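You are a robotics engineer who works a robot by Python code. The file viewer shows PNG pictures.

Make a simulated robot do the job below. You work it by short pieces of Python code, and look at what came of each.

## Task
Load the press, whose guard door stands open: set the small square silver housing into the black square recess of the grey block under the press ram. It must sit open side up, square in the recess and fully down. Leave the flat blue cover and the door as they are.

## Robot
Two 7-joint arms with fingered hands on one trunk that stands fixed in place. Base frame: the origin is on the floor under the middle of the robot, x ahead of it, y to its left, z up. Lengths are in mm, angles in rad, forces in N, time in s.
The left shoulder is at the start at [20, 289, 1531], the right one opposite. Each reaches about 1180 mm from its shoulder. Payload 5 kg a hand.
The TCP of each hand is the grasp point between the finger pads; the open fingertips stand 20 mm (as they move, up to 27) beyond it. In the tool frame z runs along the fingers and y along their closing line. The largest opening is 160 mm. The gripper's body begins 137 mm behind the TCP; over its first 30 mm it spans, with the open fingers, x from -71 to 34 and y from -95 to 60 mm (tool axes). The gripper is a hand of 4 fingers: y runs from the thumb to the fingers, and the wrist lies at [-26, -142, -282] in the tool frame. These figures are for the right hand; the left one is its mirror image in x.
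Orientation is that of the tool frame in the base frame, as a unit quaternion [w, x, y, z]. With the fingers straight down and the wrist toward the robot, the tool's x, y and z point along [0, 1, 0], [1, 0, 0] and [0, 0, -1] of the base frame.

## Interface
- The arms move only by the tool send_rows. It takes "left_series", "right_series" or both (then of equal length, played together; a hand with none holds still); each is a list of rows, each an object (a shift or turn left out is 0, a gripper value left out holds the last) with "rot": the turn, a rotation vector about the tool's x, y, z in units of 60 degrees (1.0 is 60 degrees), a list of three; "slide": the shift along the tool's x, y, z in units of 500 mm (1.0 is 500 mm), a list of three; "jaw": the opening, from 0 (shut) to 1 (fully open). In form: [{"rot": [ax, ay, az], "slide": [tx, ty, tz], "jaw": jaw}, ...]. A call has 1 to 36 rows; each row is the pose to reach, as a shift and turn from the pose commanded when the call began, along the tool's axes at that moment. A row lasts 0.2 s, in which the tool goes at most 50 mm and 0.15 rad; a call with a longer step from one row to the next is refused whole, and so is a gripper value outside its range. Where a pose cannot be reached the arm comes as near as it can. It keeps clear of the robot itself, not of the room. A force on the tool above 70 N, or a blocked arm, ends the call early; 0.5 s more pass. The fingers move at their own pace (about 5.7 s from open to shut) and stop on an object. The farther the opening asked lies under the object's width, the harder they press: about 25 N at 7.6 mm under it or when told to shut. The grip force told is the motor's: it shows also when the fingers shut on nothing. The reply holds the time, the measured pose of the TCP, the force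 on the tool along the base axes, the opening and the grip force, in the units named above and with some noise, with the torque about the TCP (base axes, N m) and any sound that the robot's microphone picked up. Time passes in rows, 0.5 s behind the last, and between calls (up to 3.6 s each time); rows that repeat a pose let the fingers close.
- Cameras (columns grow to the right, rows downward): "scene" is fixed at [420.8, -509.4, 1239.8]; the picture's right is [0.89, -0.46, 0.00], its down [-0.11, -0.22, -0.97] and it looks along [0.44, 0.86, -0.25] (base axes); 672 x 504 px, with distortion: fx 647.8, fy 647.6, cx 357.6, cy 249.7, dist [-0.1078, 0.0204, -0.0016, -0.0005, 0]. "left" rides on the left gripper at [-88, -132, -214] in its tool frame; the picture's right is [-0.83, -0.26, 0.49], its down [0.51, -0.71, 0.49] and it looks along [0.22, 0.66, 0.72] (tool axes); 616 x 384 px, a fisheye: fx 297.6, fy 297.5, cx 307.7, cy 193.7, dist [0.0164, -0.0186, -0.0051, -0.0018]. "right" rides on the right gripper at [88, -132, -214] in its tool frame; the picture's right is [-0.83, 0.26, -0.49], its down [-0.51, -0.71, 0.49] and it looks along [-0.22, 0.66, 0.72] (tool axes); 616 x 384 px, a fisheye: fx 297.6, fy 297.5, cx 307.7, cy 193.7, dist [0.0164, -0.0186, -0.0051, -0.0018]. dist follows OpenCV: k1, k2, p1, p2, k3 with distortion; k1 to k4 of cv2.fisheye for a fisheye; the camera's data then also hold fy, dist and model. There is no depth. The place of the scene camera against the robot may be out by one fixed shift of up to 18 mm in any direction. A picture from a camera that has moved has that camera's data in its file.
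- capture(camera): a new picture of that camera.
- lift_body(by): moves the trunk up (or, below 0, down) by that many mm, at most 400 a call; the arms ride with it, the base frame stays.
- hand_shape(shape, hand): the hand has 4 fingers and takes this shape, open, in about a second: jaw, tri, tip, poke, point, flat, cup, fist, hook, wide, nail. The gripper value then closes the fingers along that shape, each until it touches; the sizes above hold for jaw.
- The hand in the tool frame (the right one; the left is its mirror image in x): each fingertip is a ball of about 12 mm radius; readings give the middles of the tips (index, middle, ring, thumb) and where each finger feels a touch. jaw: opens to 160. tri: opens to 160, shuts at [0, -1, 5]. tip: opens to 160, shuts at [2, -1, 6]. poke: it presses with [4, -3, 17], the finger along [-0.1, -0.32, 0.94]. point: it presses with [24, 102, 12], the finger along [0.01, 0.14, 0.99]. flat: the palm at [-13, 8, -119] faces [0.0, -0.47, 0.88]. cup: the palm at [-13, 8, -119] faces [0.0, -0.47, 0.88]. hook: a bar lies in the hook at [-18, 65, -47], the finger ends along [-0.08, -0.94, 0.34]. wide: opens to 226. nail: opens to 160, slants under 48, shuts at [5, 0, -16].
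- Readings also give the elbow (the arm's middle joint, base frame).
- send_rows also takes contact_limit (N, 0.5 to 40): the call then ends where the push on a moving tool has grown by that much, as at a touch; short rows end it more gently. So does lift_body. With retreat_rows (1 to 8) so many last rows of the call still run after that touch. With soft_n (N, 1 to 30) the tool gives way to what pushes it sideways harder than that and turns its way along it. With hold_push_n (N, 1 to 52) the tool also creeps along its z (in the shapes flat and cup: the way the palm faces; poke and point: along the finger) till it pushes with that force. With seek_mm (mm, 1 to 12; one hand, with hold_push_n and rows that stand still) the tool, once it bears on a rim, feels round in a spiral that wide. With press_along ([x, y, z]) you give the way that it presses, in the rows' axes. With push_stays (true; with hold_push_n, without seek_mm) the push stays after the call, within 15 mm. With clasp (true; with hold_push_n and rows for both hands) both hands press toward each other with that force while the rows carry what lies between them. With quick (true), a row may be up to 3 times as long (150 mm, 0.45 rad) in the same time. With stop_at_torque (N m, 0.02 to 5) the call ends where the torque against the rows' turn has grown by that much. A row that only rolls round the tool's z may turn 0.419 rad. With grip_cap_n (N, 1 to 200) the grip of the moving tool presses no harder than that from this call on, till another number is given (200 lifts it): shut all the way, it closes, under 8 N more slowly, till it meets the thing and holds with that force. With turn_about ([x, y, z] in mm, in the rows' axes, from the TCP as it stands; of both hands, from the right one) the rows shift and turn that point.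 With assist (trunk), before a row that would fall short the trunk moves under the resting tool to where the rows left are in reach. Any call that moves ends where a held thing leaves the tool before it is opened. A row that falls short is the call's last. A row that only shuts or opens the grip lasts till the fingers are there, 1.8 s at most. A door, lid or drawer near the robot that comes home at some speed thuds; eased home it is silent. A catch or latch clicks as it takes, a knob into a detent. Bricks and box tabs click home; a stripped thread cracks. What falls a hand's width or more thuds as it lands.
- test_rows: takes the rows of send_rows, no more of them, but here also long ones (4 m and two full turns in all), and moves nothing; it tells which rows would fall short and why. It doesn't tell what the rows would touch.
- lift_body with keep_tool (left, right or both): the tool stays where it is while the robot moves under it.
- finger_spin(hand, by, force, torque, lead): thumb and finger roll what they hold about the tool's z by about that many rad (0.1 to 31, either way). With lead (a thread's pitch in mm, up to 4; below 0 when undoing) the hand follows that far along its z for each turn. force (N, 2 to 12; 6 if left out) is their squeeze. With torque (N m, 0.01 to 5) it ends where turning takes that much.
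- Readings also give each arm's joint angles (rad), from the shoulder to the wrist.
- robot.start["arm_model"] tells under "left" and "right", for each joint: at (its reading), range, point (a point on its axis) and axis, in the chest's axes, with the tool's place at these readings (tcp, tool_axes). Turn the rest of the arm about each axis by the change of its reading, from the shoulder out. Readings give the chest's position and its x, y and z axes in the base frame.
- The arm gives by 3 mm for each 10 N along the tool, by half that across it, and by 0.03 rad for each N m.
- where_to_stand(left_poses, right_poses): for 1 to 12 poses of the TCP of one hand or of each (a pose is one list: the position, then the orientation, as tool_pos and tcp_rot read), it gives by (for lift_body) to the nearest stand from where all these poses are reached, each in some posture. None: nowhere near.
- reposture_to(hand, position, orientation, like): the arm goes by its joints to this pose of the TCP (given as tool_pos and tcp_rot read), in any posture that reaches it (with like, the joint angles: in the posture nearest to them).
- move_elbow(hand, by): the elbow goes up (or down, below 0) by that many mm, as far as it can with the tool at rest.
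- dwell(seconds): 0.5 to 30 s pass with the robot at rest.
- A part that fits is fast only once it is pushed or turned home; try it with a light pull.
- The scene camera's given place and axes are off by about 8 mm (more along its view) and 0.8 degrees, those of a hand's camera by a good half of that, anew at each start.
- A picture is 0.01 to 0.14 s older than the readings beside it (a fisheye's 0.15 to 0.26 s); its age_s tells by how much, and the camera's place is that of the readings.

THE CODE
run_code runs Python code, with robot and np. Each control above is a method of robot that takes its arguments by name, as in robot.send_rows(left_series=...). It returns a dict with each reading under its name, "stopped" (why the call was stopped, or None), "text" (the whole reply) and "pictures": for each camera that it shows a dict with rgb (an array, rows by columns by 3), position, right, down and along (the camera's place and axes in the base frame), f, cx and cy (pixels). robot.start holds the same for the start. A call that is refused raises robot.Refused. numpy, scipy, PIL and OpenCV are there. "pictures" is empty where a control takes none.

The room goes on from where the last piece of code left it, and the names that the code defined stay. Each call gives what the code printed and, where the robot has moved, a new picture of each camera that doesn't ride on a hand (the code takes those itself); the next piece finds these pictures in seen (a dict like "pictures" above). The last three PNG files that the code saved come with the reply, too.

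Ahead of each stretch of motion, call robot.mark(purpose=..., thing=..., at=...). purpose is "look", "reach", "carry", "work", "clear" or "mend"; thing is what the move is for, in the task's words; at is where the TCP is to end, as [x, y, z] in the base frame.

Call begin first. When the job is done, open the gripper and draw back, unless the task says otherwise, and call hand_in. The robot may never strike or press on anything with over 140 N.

Request:
begin()

```text
The code runs in /workdir/runs/start0.
t: 0.0
left_tool_pos: [605.6, 501.8, 1077.9]
left_tcp_rot: [-0.001, 0.707, 0.707, 0.0]
left_contact_force: [0.5, 0.0, 0.6]
left_moment: [0.01, -0.01, 0.02]
left_opening: 159.5
left_grasp_force: 0.1
left_shape: jaw
left_fingertips: [[-10.8, 91.2, 5.6], [19.3, 91.9, 6.2], [48.1, 92.7, 0.2], [-0.6, -93.1, 3.6]]
left_joint angles: [2.014, -0.063, -0.654, 2.009, -0.843, 0.899, 0.827]
left_elbow: [434.9, 282.8, 1699.4]
right_tool_pos: [596.9, -70.7, 1110.8]
right_tcp_rot: [0.001, 0.707, 0.707, 0.0]
right_contact_force: [-0.3, 0.7, 0.5]
right_moment: [-0.04, 0.02, 0.0]
right_opening: 159.6
right_grasp_force: 0.1
right_shape: jaw
right_fingertips: [[11.2, 91.2, 4.6], [-19.5, 92.2, 6.5], [-48.3, 92.1, -0.1], [0.1, -93.4, 3.3]]
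right_joint angles: [2.1, 0.164, 0.621, 2.117, 0.815, 0.88, -0.841]
right_elbow: [418.8, -342.6, 1734.5]
trunk travel left (down, up): [-532.0, 158.0]
chest position: [11.3, 2.5, 1530.2]
chest axes: [[1.0, -0.0002, -0.0078], [0.0002, 1.0, -0.0016], [0.0078, 0.0016, 1.0]]
at 0 s; pictures: scene
```

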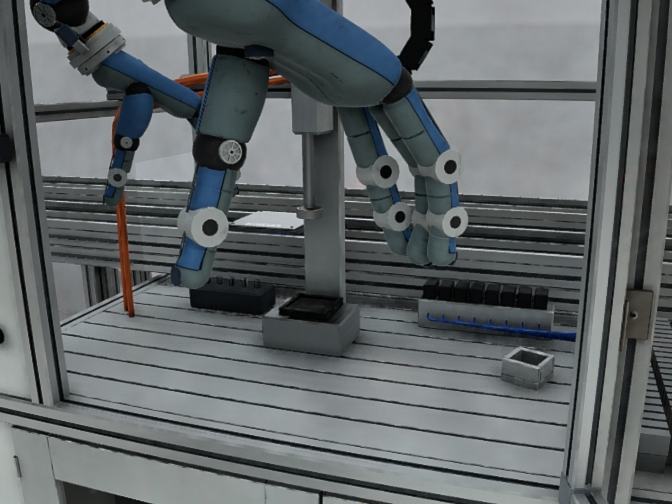

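```python
from PIL import Image
import cv2, json
print(robot.start.keys())
print(robot.start['arm_model'])
P0={}
for c in ['scene','left','right']:
    r=robot.capture(camera=c)
    p=r['pictures'][c]
    P0[c]=p
    print(c,{k:v for k,v in p.items() if k!='rgb'})
    Image.fromarray(p['rgb']).resize((p['rgb'].shape[1]*2,p['rgb'].shape[0]*2),Image.LANCZOS).save(f'{c}0.png')
```

```text
dict_keys(['stopped', 'text', 't', 'left_tool_pos', 'left_tcp_rot', 'left_contact_force', 'left_moment', 'left_opening', 'left_grasp_force', 'left_shape', 'left_fingertips', 'left_joint angles', 'left_elbow', 'right_tool_pos', 'right_tcp_rot', 'right_contact_force', 'right_moment', 'right_opening', 'right_grasp_force', 'right_shape', 'right_fingertips', 'right_joint angles', 'right_elbow', 'trunk travel left (down, up)', 'chest position', 'chest axes', 'pictures', 'arm_model'])
{'left': {'at': [2.01411, -0.06301, -0.6552, 2.0087, -0.84369, 0.89937, 0.82798], 'range': [[-1.15192, 2.96706], [-0.40143, 2.56563], [-2.56563, 2.56563], [0.03491, 2.51327], [-2.86234, 2.86234], [-2.00713, 2.00713], [-3.00197, 3.00197]], 'point': [[8.1, 205.8, 1.3], [8.1, 286.6, 1.5], [128.6, 278.1, 59.8], [422.9, 279.3, 171.9], [451.8, 362.7, 67.7], [441.6, 525.1, -161.0], [475.3, 525.2, -204.4]], 'axis': [[0.0, -1.0, -0.0016], [-0.436, -0.0014, 0.9], [-0.8982, 0.0637, -0.435], [-0.2207, 0.7904, 0.5715], [0.0366, -0.5788, 0.8147], [-0.5815, -0.6753, -0.4537], [-0.6136, -0.0021, 0.7896]], 'slides': [False, False, False, False, False, False, False], 'tcp': [588.2, 499.5, -440.9], 'tool_axes': [[-0.0001, 1.0, 0.0026], [0.9999, 0.0001, 0.0148], [0.0148, 0.0026, -0.9999]]}, 'right': {'at': [2.09998, 0.16354, 0.62186, 2.11656, 0.81437, 0.88034, -0.84107], 'range': [[-1.15192, 2.96706], [-0.40143, 2.56563], [-2.56563, 2.56563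], [0.03491, 2.51327], [-2.86234, 2.86234], [-2.00713, 2.00713], [-3.00197, 3.00197]], 'point': [[8.1, -210.7, 0.7], [8.1, -291.5, 0.6], [121.8, -313.4, 68.2], [404.4, -344.7, 203.6], [436.5, -263.0, 99.0], [432.3, -101.0, -130.2], [466.0, -100.9, -173.6]], 'axis': [[0.0, -1.0, -0.0016], [0.5115, 0.0014, -0.8593], [0.8478, -0.1636, 0.5044], [-0.1843, 0.8011, 0.5695], [-0.0151, 0.577, -0.8166], [-0.5884, -0.6654, -0.4594], [0.6137, 0.0024, -0.7895]], 'slides': [False, False, False, False, False, False, False], 'tcp': [578.9, -73.8, -409.9], 'tool_axes': [[-0.0002, 1.0, 0.0029], [0.9999, 0.0002, 0.015], [0.015, 0.0029, -0.9999]]}}
scene {'position': array([ 420.8, -509.4, 1239.8]), 'right': array([ 0.8895, -0.4569,  0.    ]), 'down': array([-0.1141, -0.222 , -0.9683]), 'along': array([ 0.4425,  0.8614, -0.2496]), 'f': 647.8, 'cx': 357.6, 'cy': 249.7, 'fy': 647.6, 'dist': array([-0.1078,  0.0204, -0.0016, -0.0005,  0.    ]), 'model': 'radial', 'age_s': 0.124}
left {'position': array([ 471.4,  414.9, 1291.8]), 'right': array([-0.2574, -0.8353, -0.4859]), 'down': array([-0.7096,  0.5047, -0.4917]), 'along': array([ 0.6559,  0.2182, -0.7226]), 'f': 297.6, 'cx': 307.7, 'cy': 193.7, 'fy': 297.5, 'dist': array([ 0.0164, -0.0186, -0.0051, -0.0018]), 'model': 'fisheye', 'age_s': 0.159}
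right {'position': array([ 463.2,   17.3, 1323.8]), 'right': array([ 0.2589, -0.8344,  0.4865]), 'down': array([-0.7096, -0.506 , -0.4902]), 'along': array([ 0.6552, -0.2183, -0.7232]), 'f': 297.6, 'cx': 307.7, 'cy': 193.7, 'fy': 297.5, 'dist': array([ 0.0164, -0.0186, -0.0051, -0.0018]), 'model': 'fisheye', 'age_s': 0.223}
at 0 s; pictures: scene0.png, left0.png, right0.png
```

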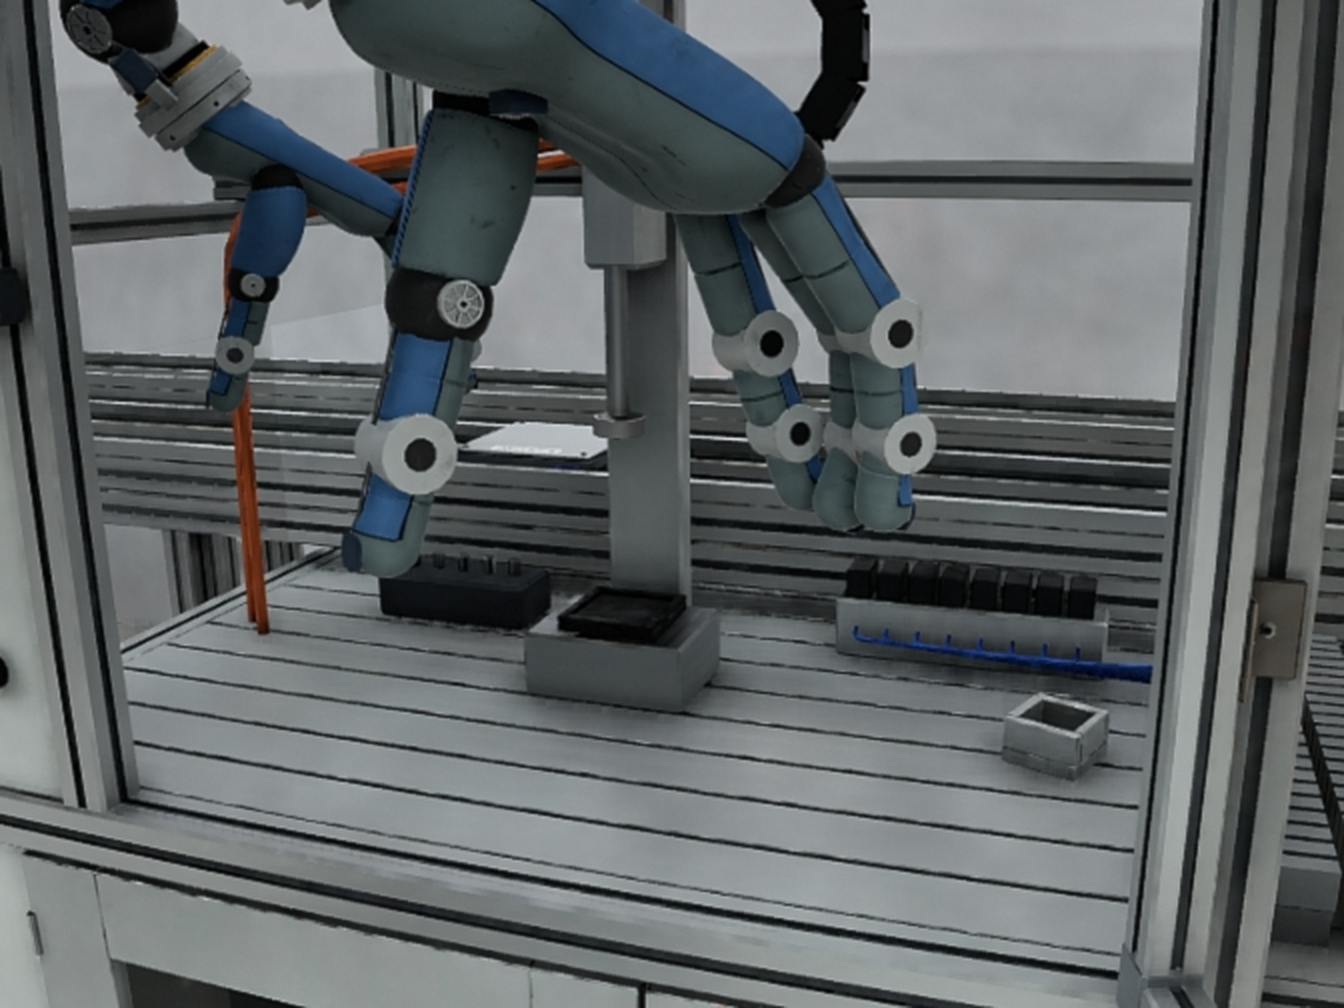

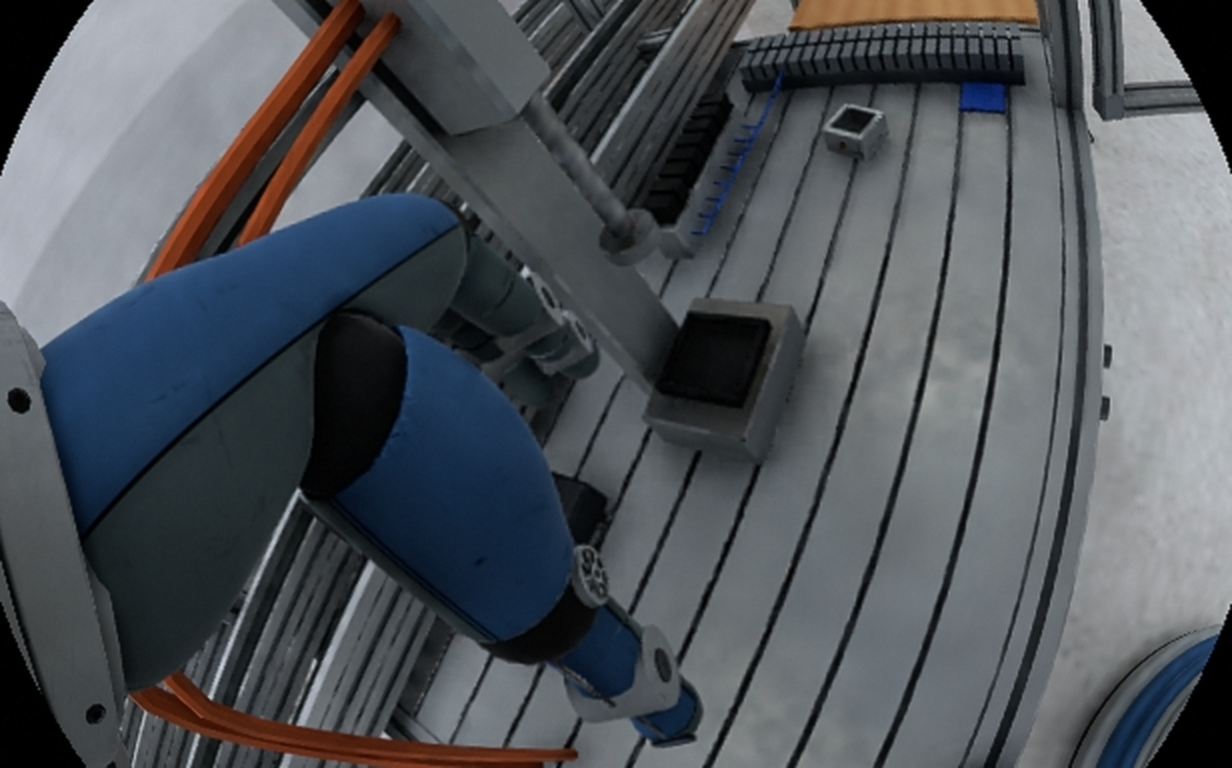

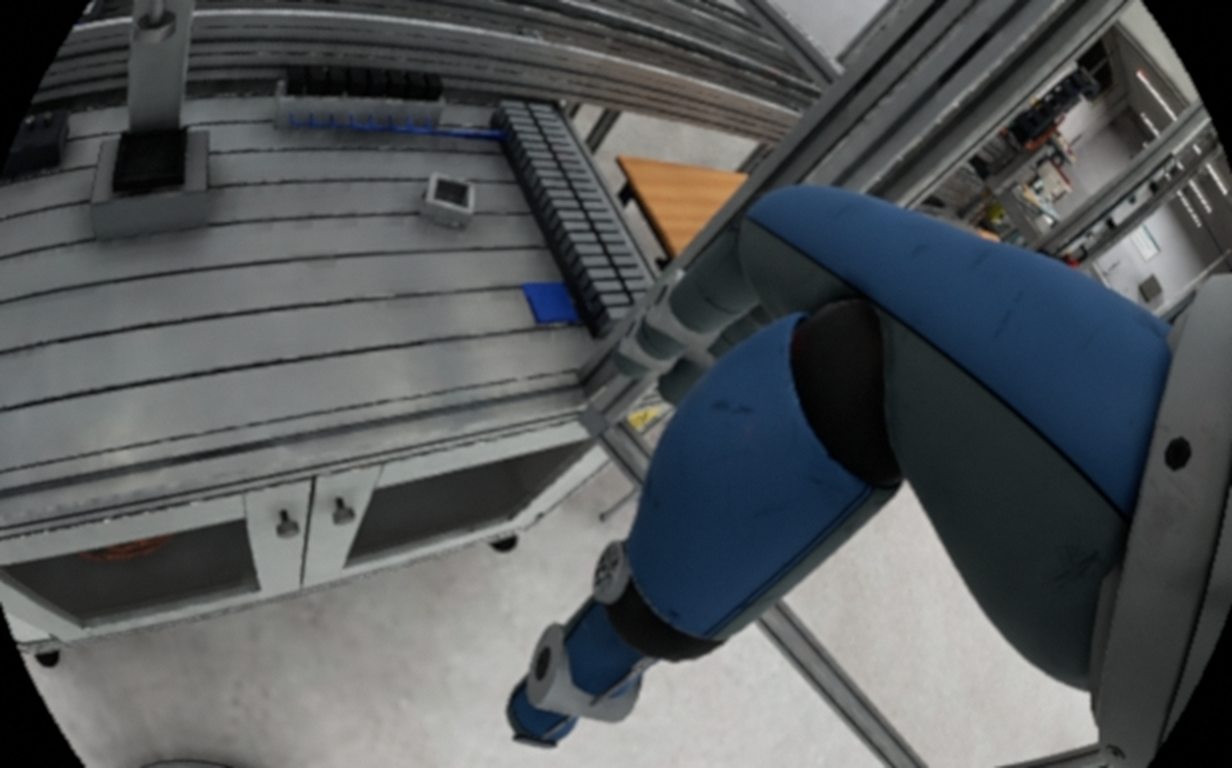

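```python
def crop(p,x0,y0,x1,y1,s,name=None,gamma=1.0,grid=10):
    im=p['rgb'][y0:y1,x0:x1].astype(np.float32)/255
    im=(np.clip(im,0,1)**gamma*255).astype(np.uint8)
    im=cv2.resize(im,None,fx=s,fy=s,interpolation=cv2.INTER_CUBIC)
    im=np.ascontiguousarray(im)
    if grid:
        for x in range((x0//grid+1)*grid,x1,grid):
            X=int((x-x0+0.5)*s); cv2.line(im,(X,0),(X,8),(255,255,0),1); cv2.putText(im,str(x),(X-12,20),0,0.38,(255,255,0),1)
        for y in range((y0//grid+1)*grid,y1,grid):
            Y=int((y-y0+0.5)*s); cv2.line(im,(0,Y),(8,Y),(255,255,0),1); cv2.putText(im,str(y),(10,Y+4),0,0.38,(255,255,0),1)
    if name: Image.fromarray(im).save(name)
    return im
def Kof(p): return np.array([[p['f'],0,p['cx']],[0,p['fy'],p['cy']],[0,0,1.]])
def Rof(p):
    R=np.array([p['right'],p['down'],p['along']]).T
    u,s,v=np.linalg.svd(R); return u@v
def ray(p,uv):
    uv=np.array(uv,float).reshape(-1,1,2)
    if p['model']=='fisheye': n=cv2.fisheye.undistortPoints(uv,Kof(p),np.array(p['dist'],float))
    else: n=cv2.undistortPoints(uv,Kof(p),np.array(p['dist'],float))
    n=n.reshape(-1,2); d=np.c_[n,np.ones(len(n))]@Rof(p).T
    d/=np.linalg.norm(d,axis=1)[:,None]
    return d.squeeze()
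def proj(p,X):
    X=np.array(X,float).reshape(-1,3); c=(X-p['position'])@Rof(p)
    if p['model']=='fisheye':
        r=np.hypot(c[:,0],c[:,1]); th=np.arctan2(r,c[:,2]); k=p['dist']
        td=th*(1+k[0]*th**2+k[1]*th**4+k[2]*th**6+k[3]*th**8)
        return np.c_[p['f']*td*c[:,0]/r+p['cx'],p['fy']*td*c[:,1]/r+p['cy']].squeeze()
    uv,_=cv2.projectPoints(c,np.zeros(3),np.zeros(3),Kof(p),np.array(p['dist'],float))
    return uv.squeeze()
def tri(obs):
    A=np.zeros((3,3));b=np.zeros(3)
    for p,uv in obs:
        d=ray(p,uv);M=np.eye(3)-np.outer(d,d);A+=M;b+=M@p['position']
    X=np.linalg.solve(A,b)
    return X,[np.round(proj(p,X)-np.array(uv),1) for p,uv in obs]
def onz(p,uv,z):
    d=ray(p,uv); return p['position']+d*(z-p['position'][2])/d[2]
def avgcap(c,n=8):
    ps=[robot.capture(camera=c)['pictures'][c] for i in range(n)]
    p=dict(ps[-1]); p['rgb']=np.mean([q['rgb'].astype(float) for q in ps],0).round().astype(np.uint8)
    for k in ['position','right','down','along']: p[k]=np.mean([q[k] for q in ps],0)
    return p
for c in ['scene','left','right']: P0[c]=avgcap(c)
print(robot.capture(camera='scene').get('t'))
a=crop(P0['scene'],490,335,570,400,10); b=crop(P0['scene'],255,280,375,360,8,gamma=0.6)
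def hcat(l):
    h=max(i.shape[0] for i in l)
    return np.hstack([np.pad(i,((0,h-i.shape[0]),(0,4),(0,0))) for i in l])
Image.fromarray(hcat([a,b])).save('a.png')
a=crop(P0['left'],400,40,455,90,13); b=crop(P0['left'],315,140,410,240,8,gamma=0.6)
Image.fromarray(hcat([a,b])).save('b.png')
a=crop(P0['right'],200,75,250,125,13); b=crop(P0['right'],35,50,115,125,10,gamma=0.6)
Image.fromarray(hcat([a,b])).save('c.png')
```

```text
None
at 0 s; pictures: a.png, b.png, c.png
```

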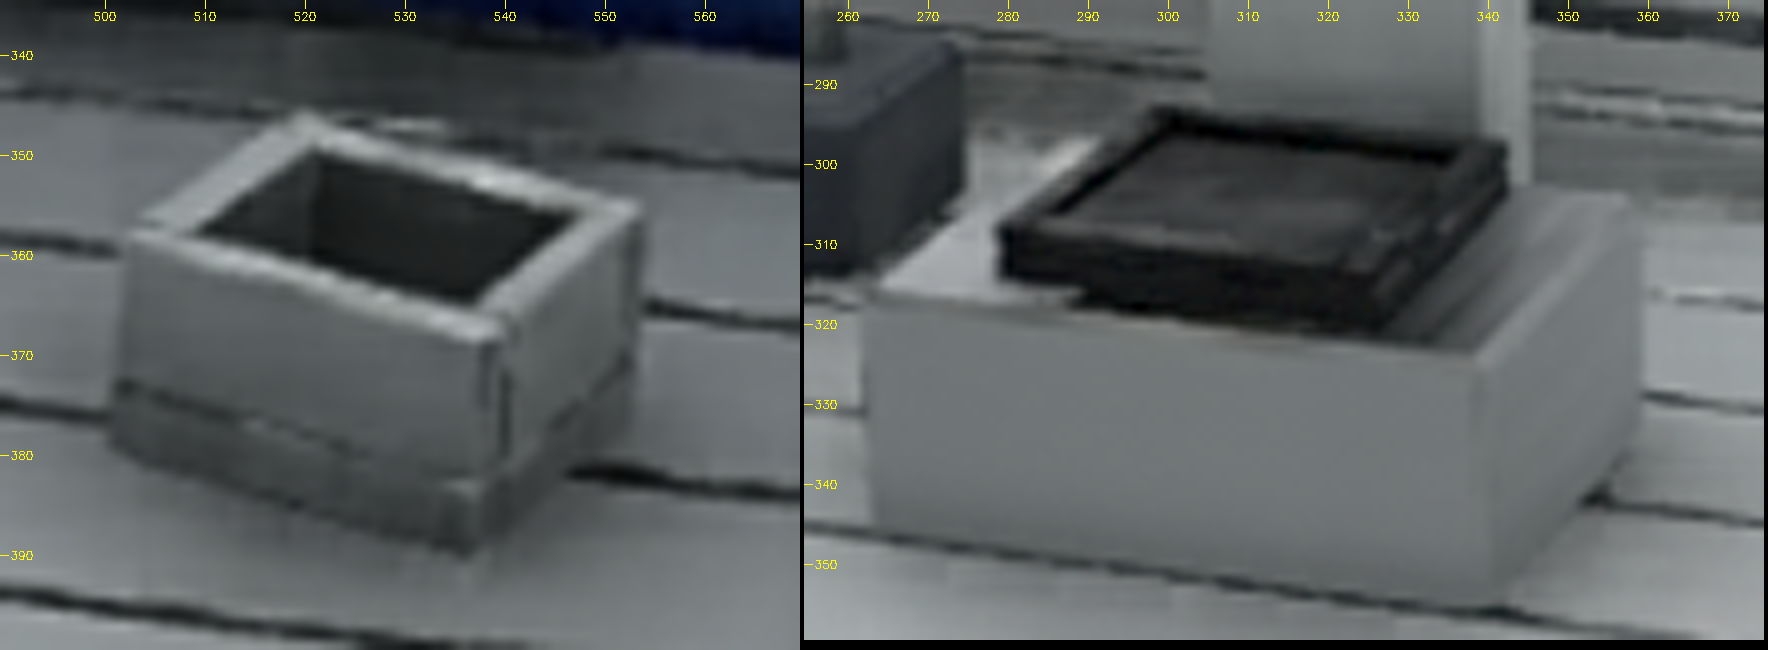

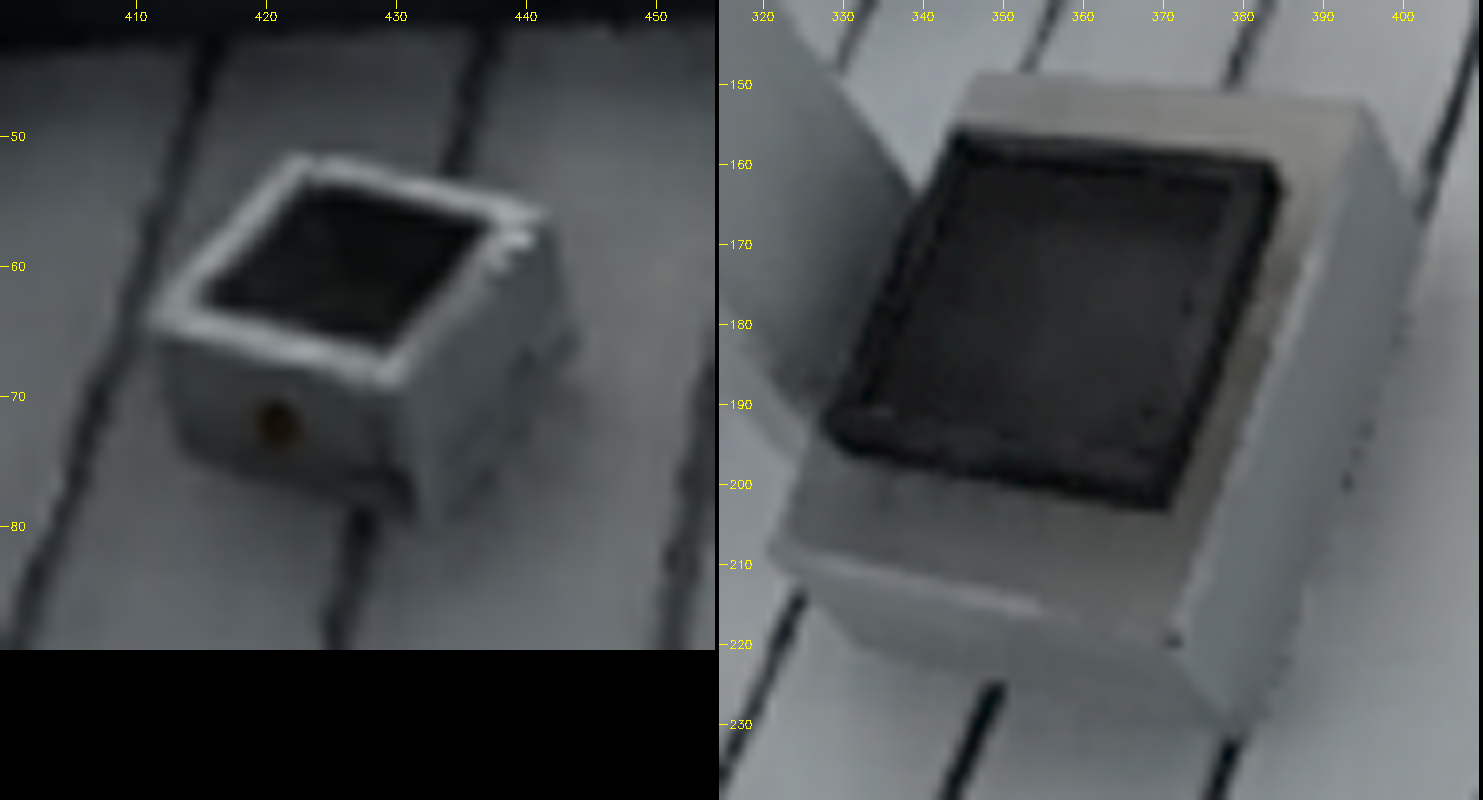

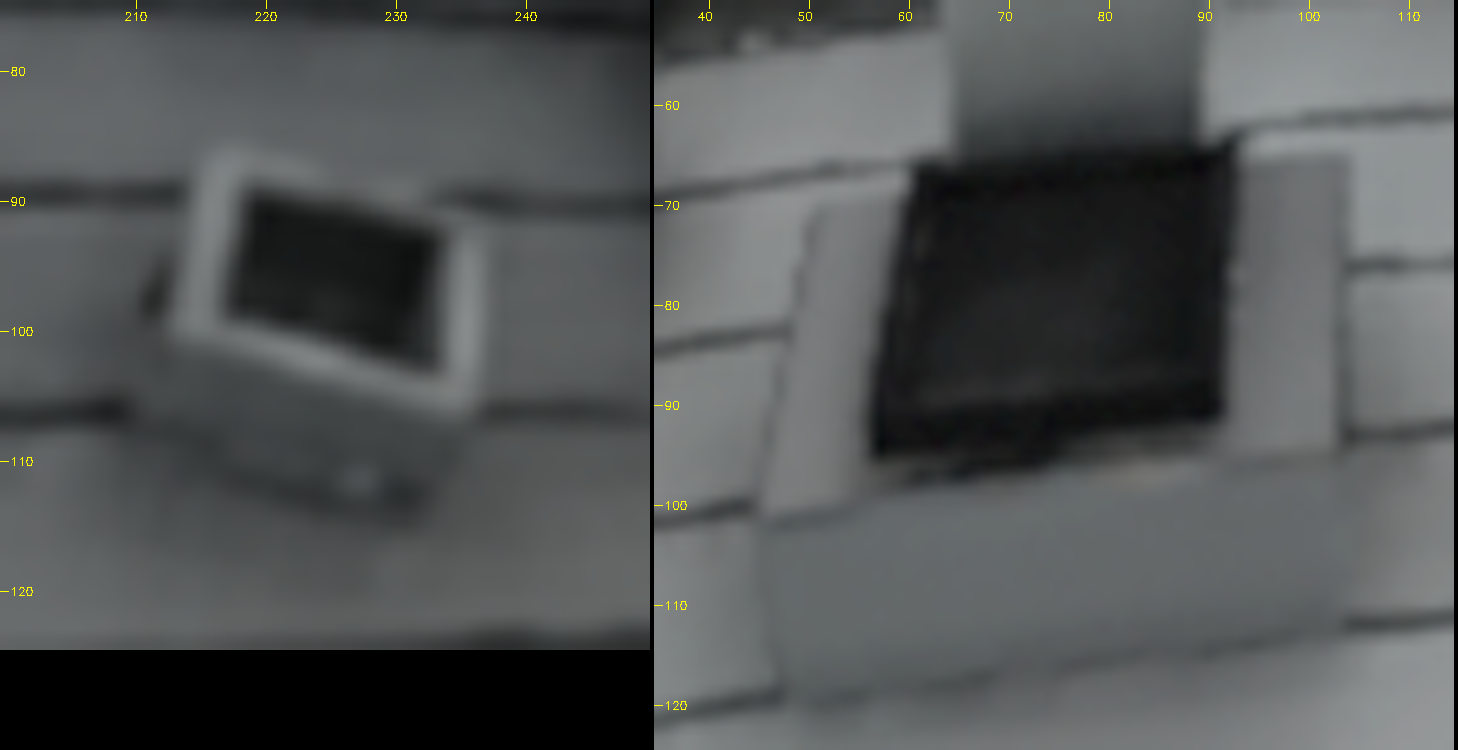

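```python
S,L,Rr=P0['scene'],P0['left'],P0['right']
pts={
'bFL':[(262,316),(371.5,219.5),(45,101.5)],
'bFR':[(339,324),(395,152.5),(103.5,94.5)],
'bBR':[(358.5,304),(346.5,148.5),(104,65)],
'bBL':[None,(320.5,208.5),(50.5,70)],
'bFL0':[(263.5,346),(379.5,231),(47.5,120)],
'bFR0':[(340,355),(402.5,167),(103.5,112.5)],
'kFL':[(279,308),(370,200),(56,91)],
'kFR':[(325,313.5),(384,160),(91.5,87.5)],
'kBR':[(342.5,297.5),(344,155.5),(93,63.5)],
'kBL':[(298,293),(327.5,192),(60.5,66)],
'hFL':[(502,357.5),(430,69),(212.5,100)],
'hFR':[(539,367.5),(441.5,56),(236,106.5)],
'hBR':[(553.5,355),(422.5,51.5),(237,91.5)],
'hBL':[(519.5,346),(411,64.5),(215.5,85.5)],
'hFR0':[(537,390),(444,66.5),(232,115)],
'ram':[(309.5,214),(314.5,119),(77,14)],
}
np.set_printoptions(precision=2,suppress=True,linewidth=160)
for k,v in pts.items():
    o=[(p,uv) for p,uv in zip([S,L,Rr],v) if uv]
    X,e=tri(o); X2,e2=tri(o[-2:])
    print(k,X,[list(i) for i in np.array(e).tolist()],'|',X2,np.array(e2).tolist())
```

```text
bFL [731.42 455.26 867.83] [[-4.4, 0.9], [-0.4, 0.9], [3.3, -2.2]] | [723.76 453.09 874.27] [[1.3, 2.1], [1.0, -1.8]]
bFR [827.13 359.66 869.58] [[-4.0, 1.2], [-0.0, 1.5], [3.6, -2.4]] | [818.6  358.95 875.51] [[1.6, 2.3], [1.1, -2.2]]
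bBR [901.1  434.14 868.41] [[-3.2, 0.9], [0.4, 2.0], [3.3, -2.4]] | [891.32 432.   875.04] [[1.8, 2.5], [1.2, -2.4]]
bBL [794.3  525.8  876.77] [[1.6, 2.3], [1.1, -2.1]] | [794.3  525.8  876.77] [[1.6, 2.3], [1.1, -2.1]]
bFL0 [732.03 456.18 814.02] [[-4.4, 0.9], [0.4, 1.8], [3.6, -3.1]] | [724.65 454.13 820.7 ] [[1.9, 3.1], [1.5, -2.7]]
bFR0 [827.26 357.66 817.75] [[-4.1, 0.9], [0.3, 2.1], [3.8, -2.7]] | [817.96 356.79 825.7 ] [[1.9, 2.7], [1.4, -2.6]]
kFL [756.88 442.1  882.8 ] [[-4.4, 0.4], [-0.7, 1.1], [3.7, -1.5]] | [747.46 439.34 891.54] [[1.2, 1.9], [0.9, -1.6]]
kFR [815.1  385.79 881.72] [[-3.8, 0.6], [-0.2, 1.6], [3.7, -1.9]] | [805.8  384.36 889.26] [[1.5, 2.2], [1.1, -2.0]]
kBR [874.99 445.18 881.74] [[-3.6, 0.5], [0.1, 2.1], [3.8, -2.1]] | [863.14 442.04 890.81] [[1.7, 2.4], [1.2, -2.3]]
kBL [817.04 503.29 882.38] [[-3.1, -0.0], [0.0, 2.1], [3.4, -1.7]] | [806.82 498.83 891.82] [[1.6, 2.3], [1.1, -2.0]]
hFL [1000.33  168.78  852.15] [[-3.6, 0.8], [0.1, 2.2], [3.7, -1.9]] | [987.24 171.27 860.83] [[1.6, 2.2], [1.2, -2.3]]
hFR [1024.55  115.58  851.12] [[-3.2, 1.6], [0.2, 1.6], [3.0, -2.0]] | [1014.69  118.12  856.4 ] [[1.4, 1.9], [1.1, -2.0]]
hBR [1075.28  139.13  852.07] [[-2.6, 0.6], [0.4, 2.0], [2.9, -1.7]] | [1063.57  141.59  859.16] [[1.4, 1.9], [1.1, -2.1]]
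hBL [1053.05  191.1   851.44] [[-3.3, 0.7], [0.1, 2.0], [3.5, -1.6]] | [1038.87  193.15  860.23] [[1.4, 2.0], [1.1, -2.1]]
hFR0 [1025.8   115.82  817.16] [[-2.6, 0.6], [0.2, 1.6], [2.6, -1.4]] | [1015.87  118.38  824.03] [[1.1, 1.6], [0.9, -1.7]]
ram [ 817.44  446.13 1034.38] [[-3.6, -0.3], [0.1, 2.9], [4.3, -1.9]] | [ 805.94  442.68 1041.54] [[2.0, 2.6], [1.2, -2.3]]
at 0 s; pictures: none, as the robot has not moved
```

```python
crop(S,0,0,230,440,3,'a.png',gamma=0.8,grid=20)
crop(S,260,0,672,504,2.5,'b.png',gamma=0.8,grid=20)
crop(L,120,0,616,260,3,'c.png',gamma=0.8,grid=20)
for n,p,uv in [('lpost FR',S,(54,405)),('lpost BR',S,(68,397)),('lpost FL',S,(41,403)),('rpost',S,(564,473)),('rpost R',Rr,(291,190)),('rpostL',L,(530,53)),('cable',S,(131,316)),('cableL',L,(288,377)),
  ('door1',Rr,(305,215)),('door2',Rr,(452,383)),('cover',Rr,(275,151)),('coverL',L,(492,49)),('valve FL',S,(418,326)),('valveFR',S,(552,339)),('duct',Rr,(297,167)),('duct2',Rr,(248,68))]:
    X=onz(p,uv,817); print(n,X,'cell u(right),v(depth)',((X[0]-816)-(X[1]-444))/2**.5,((X[0]-816)+(X[1]-444))/2**.5)
```

```text
lpost FR [407.34 377.68 817.  ] cell u(right),v(depth) -242.07442344664963 -335.85876537245105
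lpost BR [426.96 395.04 817.  ] cell u(right),v(depth) -240.47287375182322 -309.719415895147
lpost FL [390.8  391.52 817.  ] cell u(right),v(depth) -263.5506946594568 -337.7740591416113
rpost [915.22 -57.56 817.  ] cell u(right),v(depth) 424.81522045387084 -284.49657184958386
rpost R [905.4  -95.13 817.  ] cell u(right),v(depth) 444.4366251195072 -318.0081715931728
rpostL [920.55 -98.07 817.  ] cell u(right),v(depth) 457.2247128450337 -309.37554594159536
cable [559.53 697.71 817.  ] cell u(right),v(depth) -360.7509446378999 -1.945623090151862
cableL [551.47 708.17 817.  ] cell u(right),v(depth) -373.84718526817426 -0.24853378508230756
door1 [ 863.17 -146.83  817.  ] cell u(right),v(depth) 451.1362620145407 -384.42086316608766
door2 [ 609.21 -693.69  817.  ] cell u(right),v(depth) 658.2456661845732 -950.6880453948719
cover [986.73 -20.22 817.  ] cell u(right),v(depth) 448.9751753939284 -207.5306273124392
coverL [1000.15  -30.78  817.  ] cell u(right),v(depth) 465.9341519869774 -205.51193650957222
valve FL [1015.6   410.82  817.  ] cell u(right),v(depth) 164.5972562921539 117.67489402315127
valveFR [1186.09  249.88  817.  ] cell u(right),v(depth) 398.95475703935665 124.42503238732161
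duct [979.58 -86.5  817.  ] cell u(right),v(depth) 490.7910537901792 -259.4505122955722
duct2 [1235.33  178.14  817.  ] cell u(right),v(depth) 484.49821246852457 108.51999515571218
at 0 s; pictures: a.png, b.png, c.png
```

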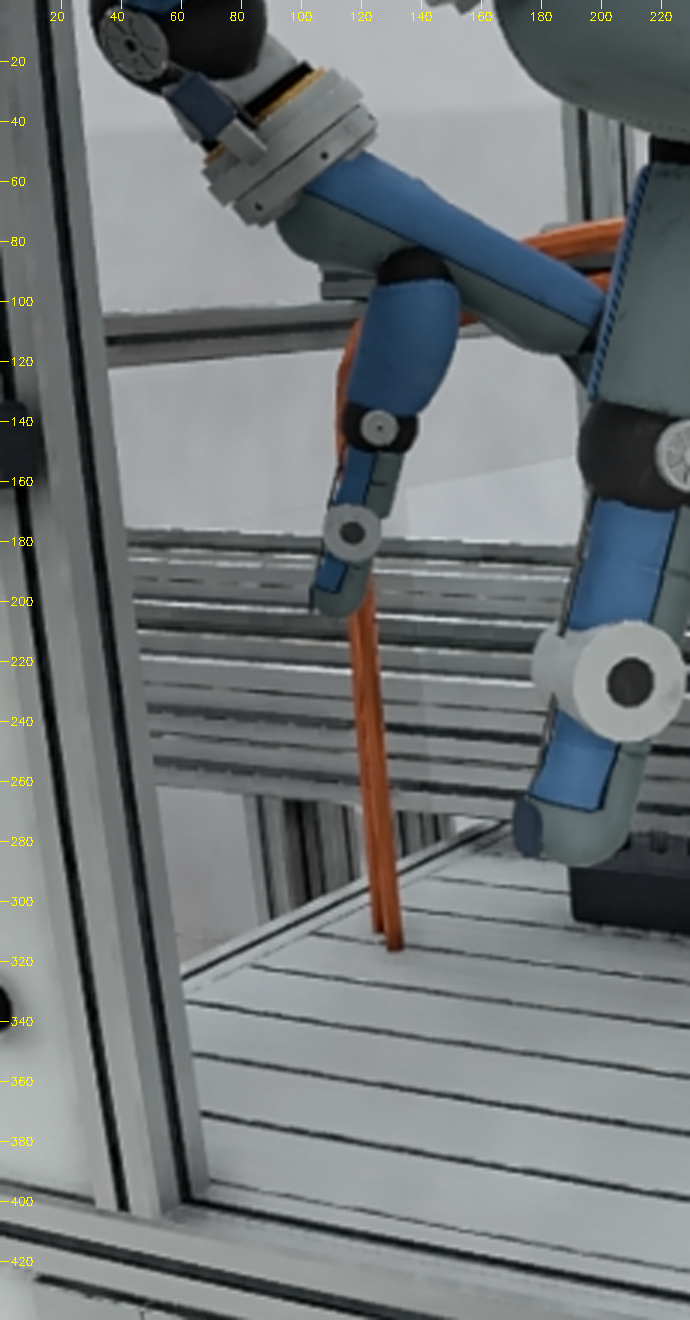

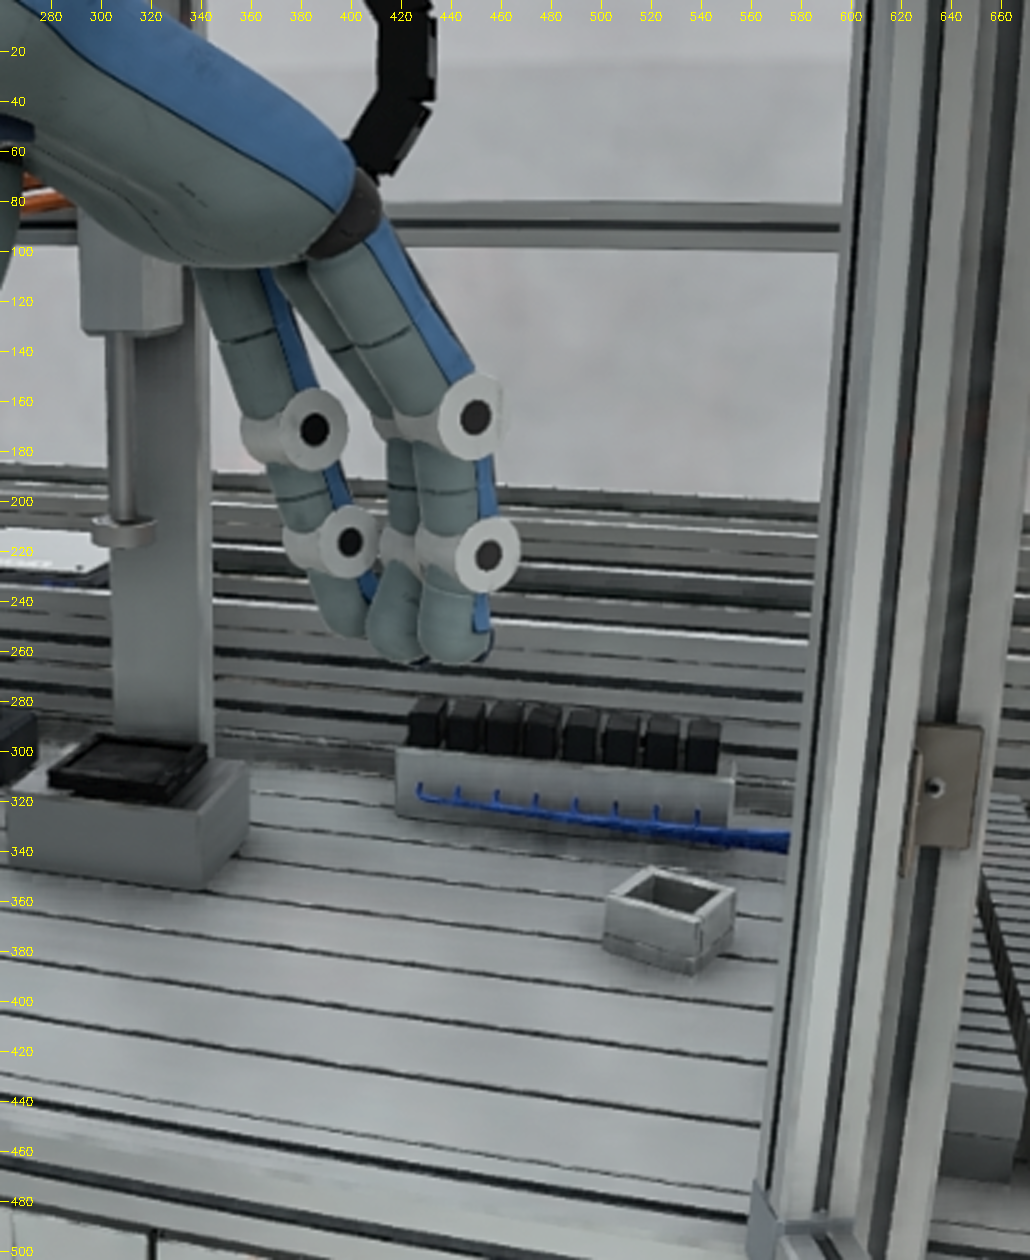

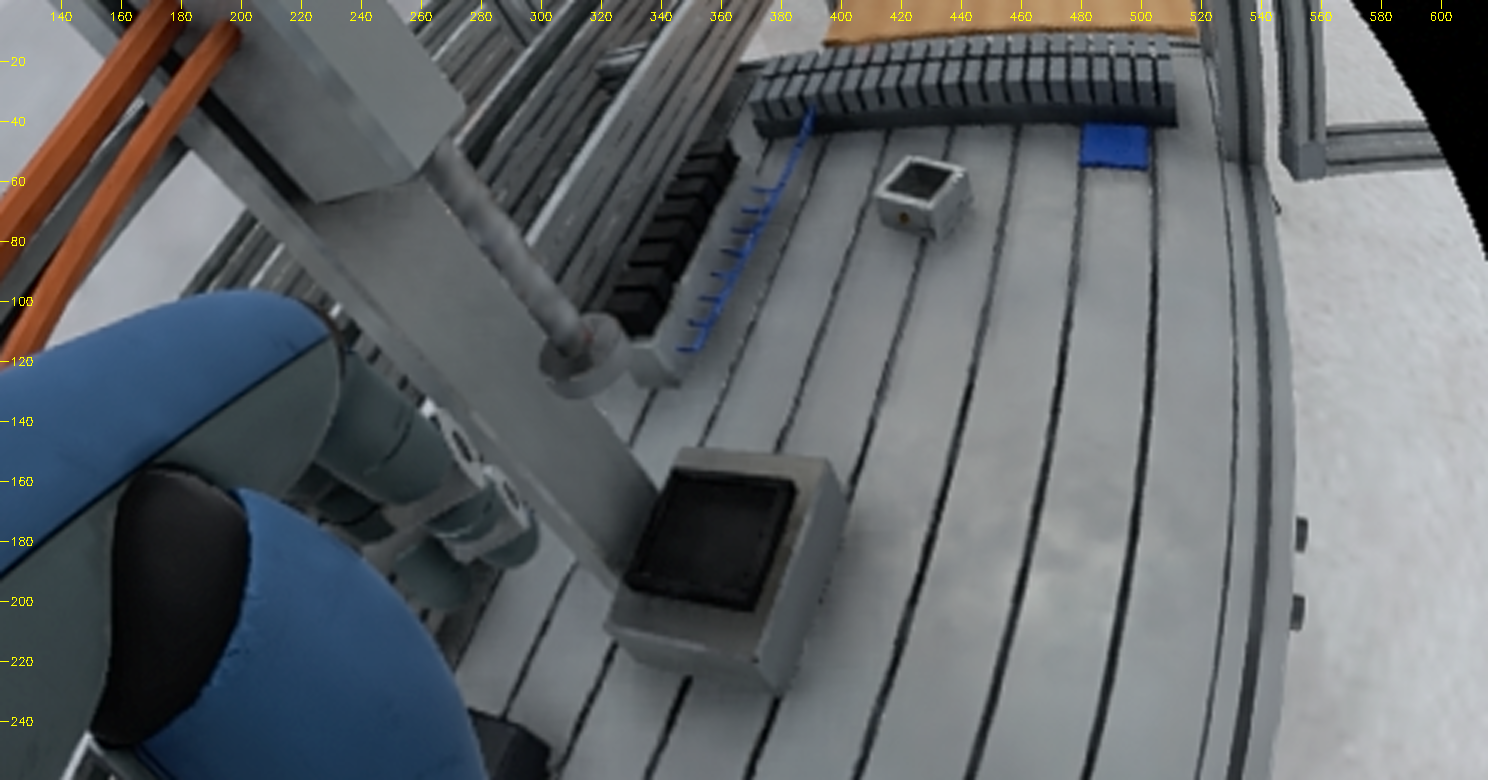

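```python
from scipy.spatial.transform import Rotation as Rot, Slerp
from scipy.optimize import least_squares
def q2R(q): return Rot.from_quat([q[1],q[2],q[3],q[0]]).as_matrix()
def R2q(R): q=Rot.from_matrix(R).as_quat(); return [q[3],q[0],q[1],q[2]]
st=robot.start
AM=st['arm_model']['left']
def fk(q,chest=None,axes=None):
    chest=np.array(st['chest position'] if chest is None else chest); A=np.array(st['chest axes'] if axes is None else axes).T
    R=np.eye(3);t=np.zeros(3);P=[];Ax=[]
    for i in range(7):
        p=np.array(AM['point'][i]);a=np.array(AM['axis'][i]);a=a/np.linalg.norm(a)
        P.append(R@p+t);Ax.append(R@a)
        Ri=Rot.from_rotvec(a*(q[i]-AM['at'][i])).as_matrix()
        t=R@(p-Ri@p)+t;R=R@Ri
    tcp=R@np.array(AM['tcp'])+t;Rt=R@np.array(AM['tool_axes']).T
    return A@tcp+chest,A@Rt,np.array(P)@A.T+chest,np.array(Ax)@A.T
print(fk(st['left_joint angles']))
im=crop(S,0,0,500,310,3,grid=20)
for h in ['left','right']:
    R=q2R(st[h+'_tcp_rot']);T=np.array(st[h+'_tool_pos'])
    for f in st[h+'_fingertips']+[[26 if h=='left' else -26,-142,-282]]:
        X=R@np.array(f)+T;uv=proj(S,X);r=12*648/np.linalg.norm(X-S['position']);print(h,X,uv)
        cv2.circle(im,(int((uv[0]+.5)*3),int((uv[1]+.5)*3)),int(r*3),(255,0,0),1)
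Image.fromarray(im).save('a.png')
def toolR(yaw,phi):
    # left hand: y horizontal at heading yaw (deg), index side (-x) up by phi
    a=np.radians(yaw);y=np.array([np.cos(a),np.sin(a),0]);z0=np.array([0,0,-1.]);x0=np.cross(y,z0)
    f=np.radians(phi);z=z0*np.cos(f)-x0*np.sin(f);x=np.cross(y,z)
    return np.c_[x,y,z]
for phi in (30,40,50):
    Rp,Rq=toolR(24,phi),toolR(135,phi)
    print(phi,'wrist',np.array([1032,156,843])+Rp@[26,-142,-282],np.array([810,443,900])+Rq@[26,-142,-282])
    print(robot.where_to_stand(left_poses=[[1032,156,843]+R2q(Rp),[810,443,900]+R2q(Rq)])['text'])
```

```text
(array([ 596.04,  500.62, 1083.52]), array([[ 0.  ,  1.  ,  0.01],
       [ 1.  , -0.  ,  0.  ],
       [ 0.  ,  0.01, -1.  ]]), array([[  19.45,  208.3 , 1531.11],
       [  19.47,  289.1 , 1531.18],
       [ 140.43,  280.67, 1588.54],
       [ 435.62,  281.96, 1698.28],
       [ 463.71,  365.06, 1593.62],
       [ 451.72,  526.84, 1364.56],
       [ 485.07,  526.83, 1320.88]]), array([[-0.  , -1.  , -0.  ],
       [-0.43,  0.  ,  0.9 ],
       [-0.9 ,  0.06, -0.43],
       [-0.22,  0.79,  0.57],
       [ 0.04, -0.58,  0.82],
       [-0.59, -0.68, -0.45],
       [-0.61, -0.  ,  0.79]]))
left [ 696.79  491.01 1072.16] [224.59 192.32]
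left [ 697.49  521.11 1071.6 ] [219.92 189.96]
left [ 698.3   549.9  1077.64] [215.57 183.92]
left [ 512.5   501.2  1074.43] [103.22 199.58]
left [ 464.    527.4  1360.14] [50.04  1.02]
right [ 688.11  -59.51 1106.31] [396.28 248.36]
right [ 689.11  -90.21 1104.46] [416.98 259.  ]
right [ 689.  -119.  1111.1] [437.49 259.45]
right [ 503.5   -70.6  1107.37] [175.46 280.29]
right [ 454.5   -96.3  1392.64] [  69.   -193.25]
30 wrist [ 835.77  247.62 1074.22] [ 794.79  226.97 1131.22]
by: -400.0
40 wrist [ 820.45  282.03 1042.31] [ 768.15  200.33 1099.31]
by: -400.0
50 wrist [ 807.61  310.86 1004.35] [ 745.84  178.02 1061.35]
by: -500.0
at 0 s; pictures: scene, a.png
```

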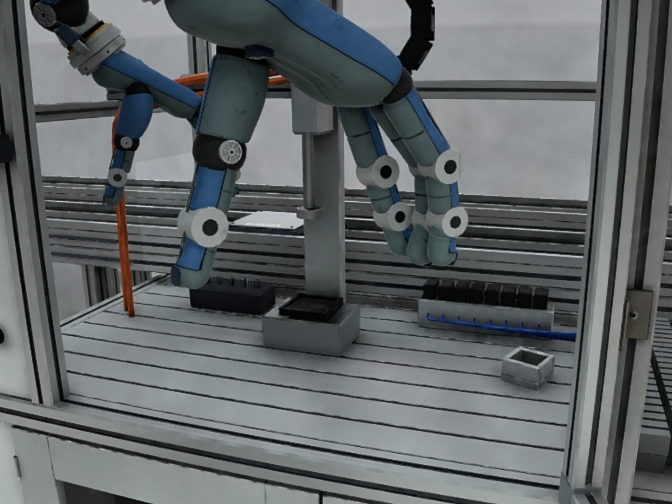

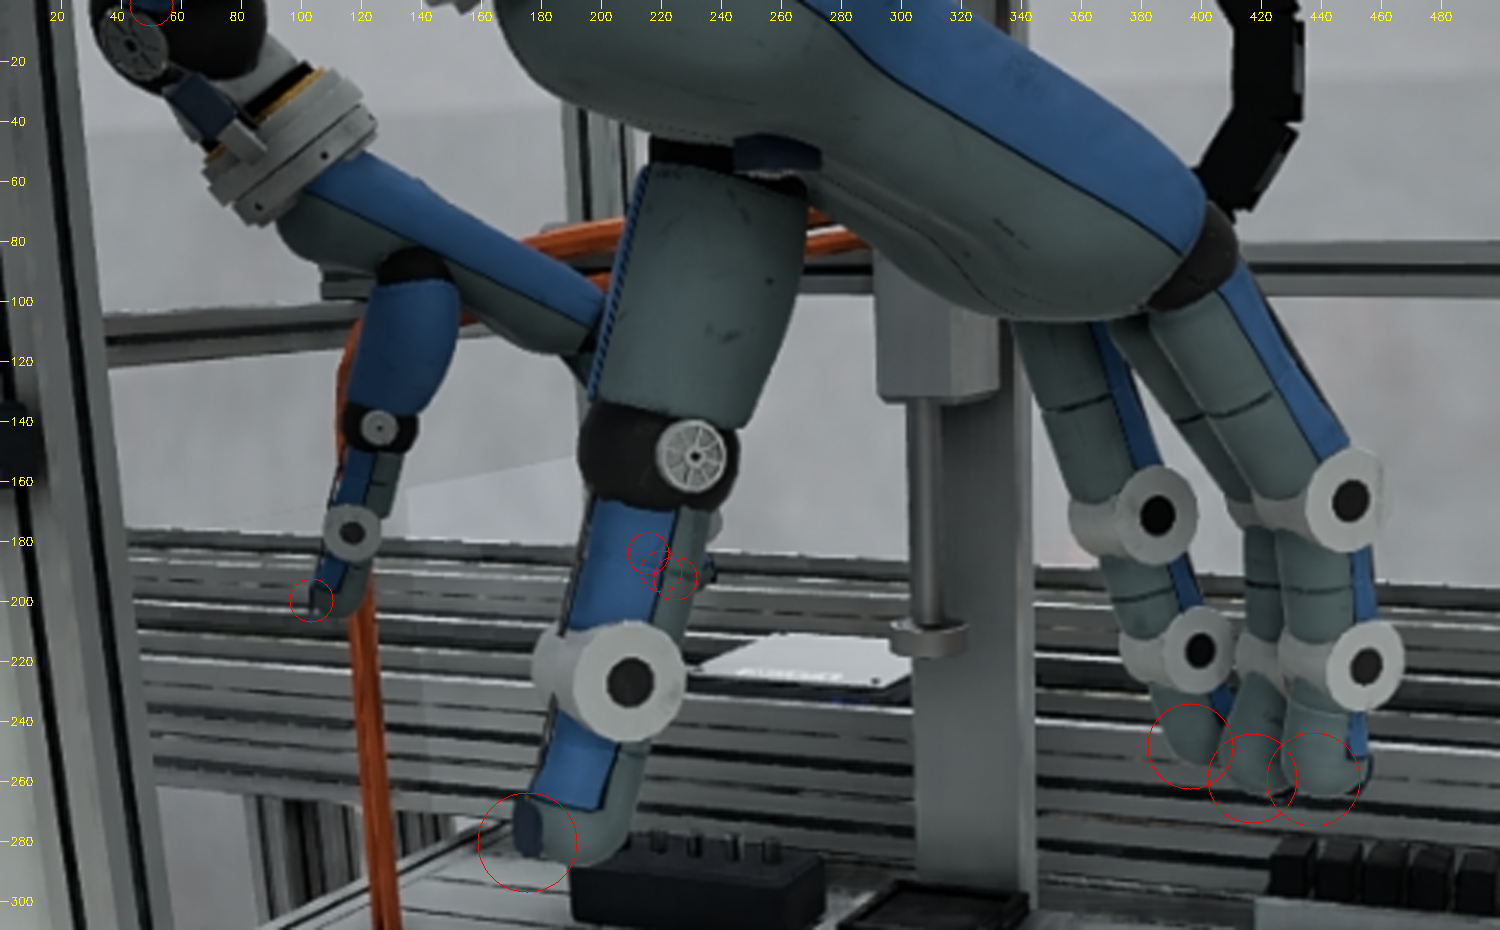

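```python
def adj(p,d):
    # d: shift (camera axes, mm) and turn (camera axes, rad)
    R=Rof(p);q=dict(p);q['position']=p['position']+R@d[:3];R2=R@Rot.from_rotvec(d[3:]).as_matrix()
    q['right'],q['down'],q['along']=R2.T;return q
known=[([512.5,501.2,1074.4],(112,198)),([503.5,-70.6,1107.4],(192,272)),([689,-119,1111.1],(441,250)),([689.1,-90.2,1104.5],(422,250)),([688.1,-59.5,1106.3],(401,241))]
def sq(cx,cy,z,yaw,w,d):
    v=np.array([np.cos(yaw),np.sin(yaw),0]);u=np.array([np.sin(yaw),-np.cos(yaw),0]);c=np.array([cx,cy,z])
    return {'FL':c-u*w/2-v*d/2,'FR':c+u*w/2-v*d/2,'BR':c+u*w/2+v*d/2,'BL':c-u*w/2+v*d/2}
def model(m):
    cx,cy,yaw,zt,bw,bd,bh,kw,kh,hx,hy,hyaw,hw,hh,rz=m
    o={}
    for k,v in sq(cx,cy,zt+bh,yaw,bw,bd).items(): o['b'+k]=v
    for k,v in sq(cx,cy,zt,yaw,bw,bd).items(): o['b'+k+'0']=v
    for k,v in sq(cx,cy,zt+bh+kh,yaw,kw,kw).items(): o['k'+k]=v
    for k,v in sq(hx,hy,zt+hh,hyaw,hw,hw).items(): o['h'+k]=v
    for k,v in sq(hx,hy,zt,hyaw,hw,hw).items(): o['h'+k+'0']=v
    o['ram']=np.array([cx,cy,rz]);return o
def res(x):
    cams=[adj(p,x[6*i:6*i+6]) for i,p in enumerate([S,L,Rr])];o=model(x[18:]);r=[]
    for k,v in pts.items():
        for p,uv in zip(cams,v):
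            if uv: r+=list((proj(p,o[k])-uv)/0.6)
    for X,uv in known: r+=list((proj(cams[0],X)-uv)/2.5)
    r+=list(x[:3]/12)+list(x[3:6]/0.009)
    for i in (6,12): r+=list(x[i:i+3]/3)+list(x[i+3:i+6]/0.006)
    return np.array(r)
x0=np.r_[np.zeros(18),816,444,.785,817,135,104,52,82,12,1038,154,.42,57,35,1034]
s=least_squares(res,x0,x_scale='jac');BA=s.x
sd=np.sqrt(np.diag(np.linalg.inv(s.jac.T@s.jac)))
np.set_printoptions(precision=3)
print(s.cost,len(s.fun),BA[:18].reshape(3,6))
for n,v,e in zip('cx,cy,yaw,zt,bw,bd,bh,kw,kh,hx,hy,hyaw,hw,hh,rz'.split(','),BA[18:],sd[18:]): print(n,round(v,3),round(e,3))
Sc,Lc,Rc=[adj(p,BA[6*i:6*i+6]) for i,p in enumerate([S,L,Rr])]
zt=BA[21]
for n,p,uv in [('lpost FR',Sc,(54,405)),('lpost BR',Sc,(69,397)),('lpost FL',Sc,(31,402)),('rpost R',Rc,(291,190)),('rpostL',Lc,(530,53)),('door1',Rc,(305,215)),('door2',Rc,(452,383))]:
    print(n,onz(p,uv,zt))
for n,o in [('cyl FL',[(Sc,(292.5,132)),(Lc,(260,58))]),('cyl FR',[(Sc,(317,134)),(Lc,(275.5,37))])]: print(n,tri(o))
# post's edge at two heights
for uv in [(69,395),(43,180),(25,15)]:
    d=ray(Sc,uv);print(Sc['position']+d*(385-Sc['position'][1])/d[1])
```

```text
29.72027012780818 122 [[ -4.717   7.947 -17.718   0.004  -0.002   0.003]
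 [  0.58    3.183   2.093  -0.007   0.003   0.002]
 [  2.539   0.337   0.896  -0.      0.006   0.002]]
cx 814.102 2.799
cy 445.12 3.508
yaw 0.791 0.005
zt 810.523 3.261
bw 137.109 1.016
bd 104.504 1.152
bh 53.716 0.808
kw 83.271 0.772
kh 13.367 0.599
hx 1040.398 4.033
hy 152.389 3.011
hyaw 0.421 0.01
hw 57.794 0.691
hh 34.123 0.804
rz 1032.382 2.279
lpost FR [392.464 380.741 810.523]
lpost BR [413.744 397.954 810.523]
lpost FL [362.405 404.27  810.523]
rpost R [ 915.034 -103.021  810.523]
rpostL [915.712 -94.911 810.523]
door1 [ 871.852 -155.403  810.523]
door2 [ 611.17  -711.358  810.523]
cyl FL (array([ 790.579,  451.667, 1165.472]), [array([-0.1,  0.2]), array([-0.1, -0.2])])
cyl FR (array([ 821.751,  424.772, 1163.754]), [array([ 0.2, -0.5]), array([0.3, 0.5])])
[414.046 385.    819.554]
[ 416.044  385.    1124.181]
[ 414.073  385.    1329.267]
at 0 s; pictures: none, as the robot has not moved
```

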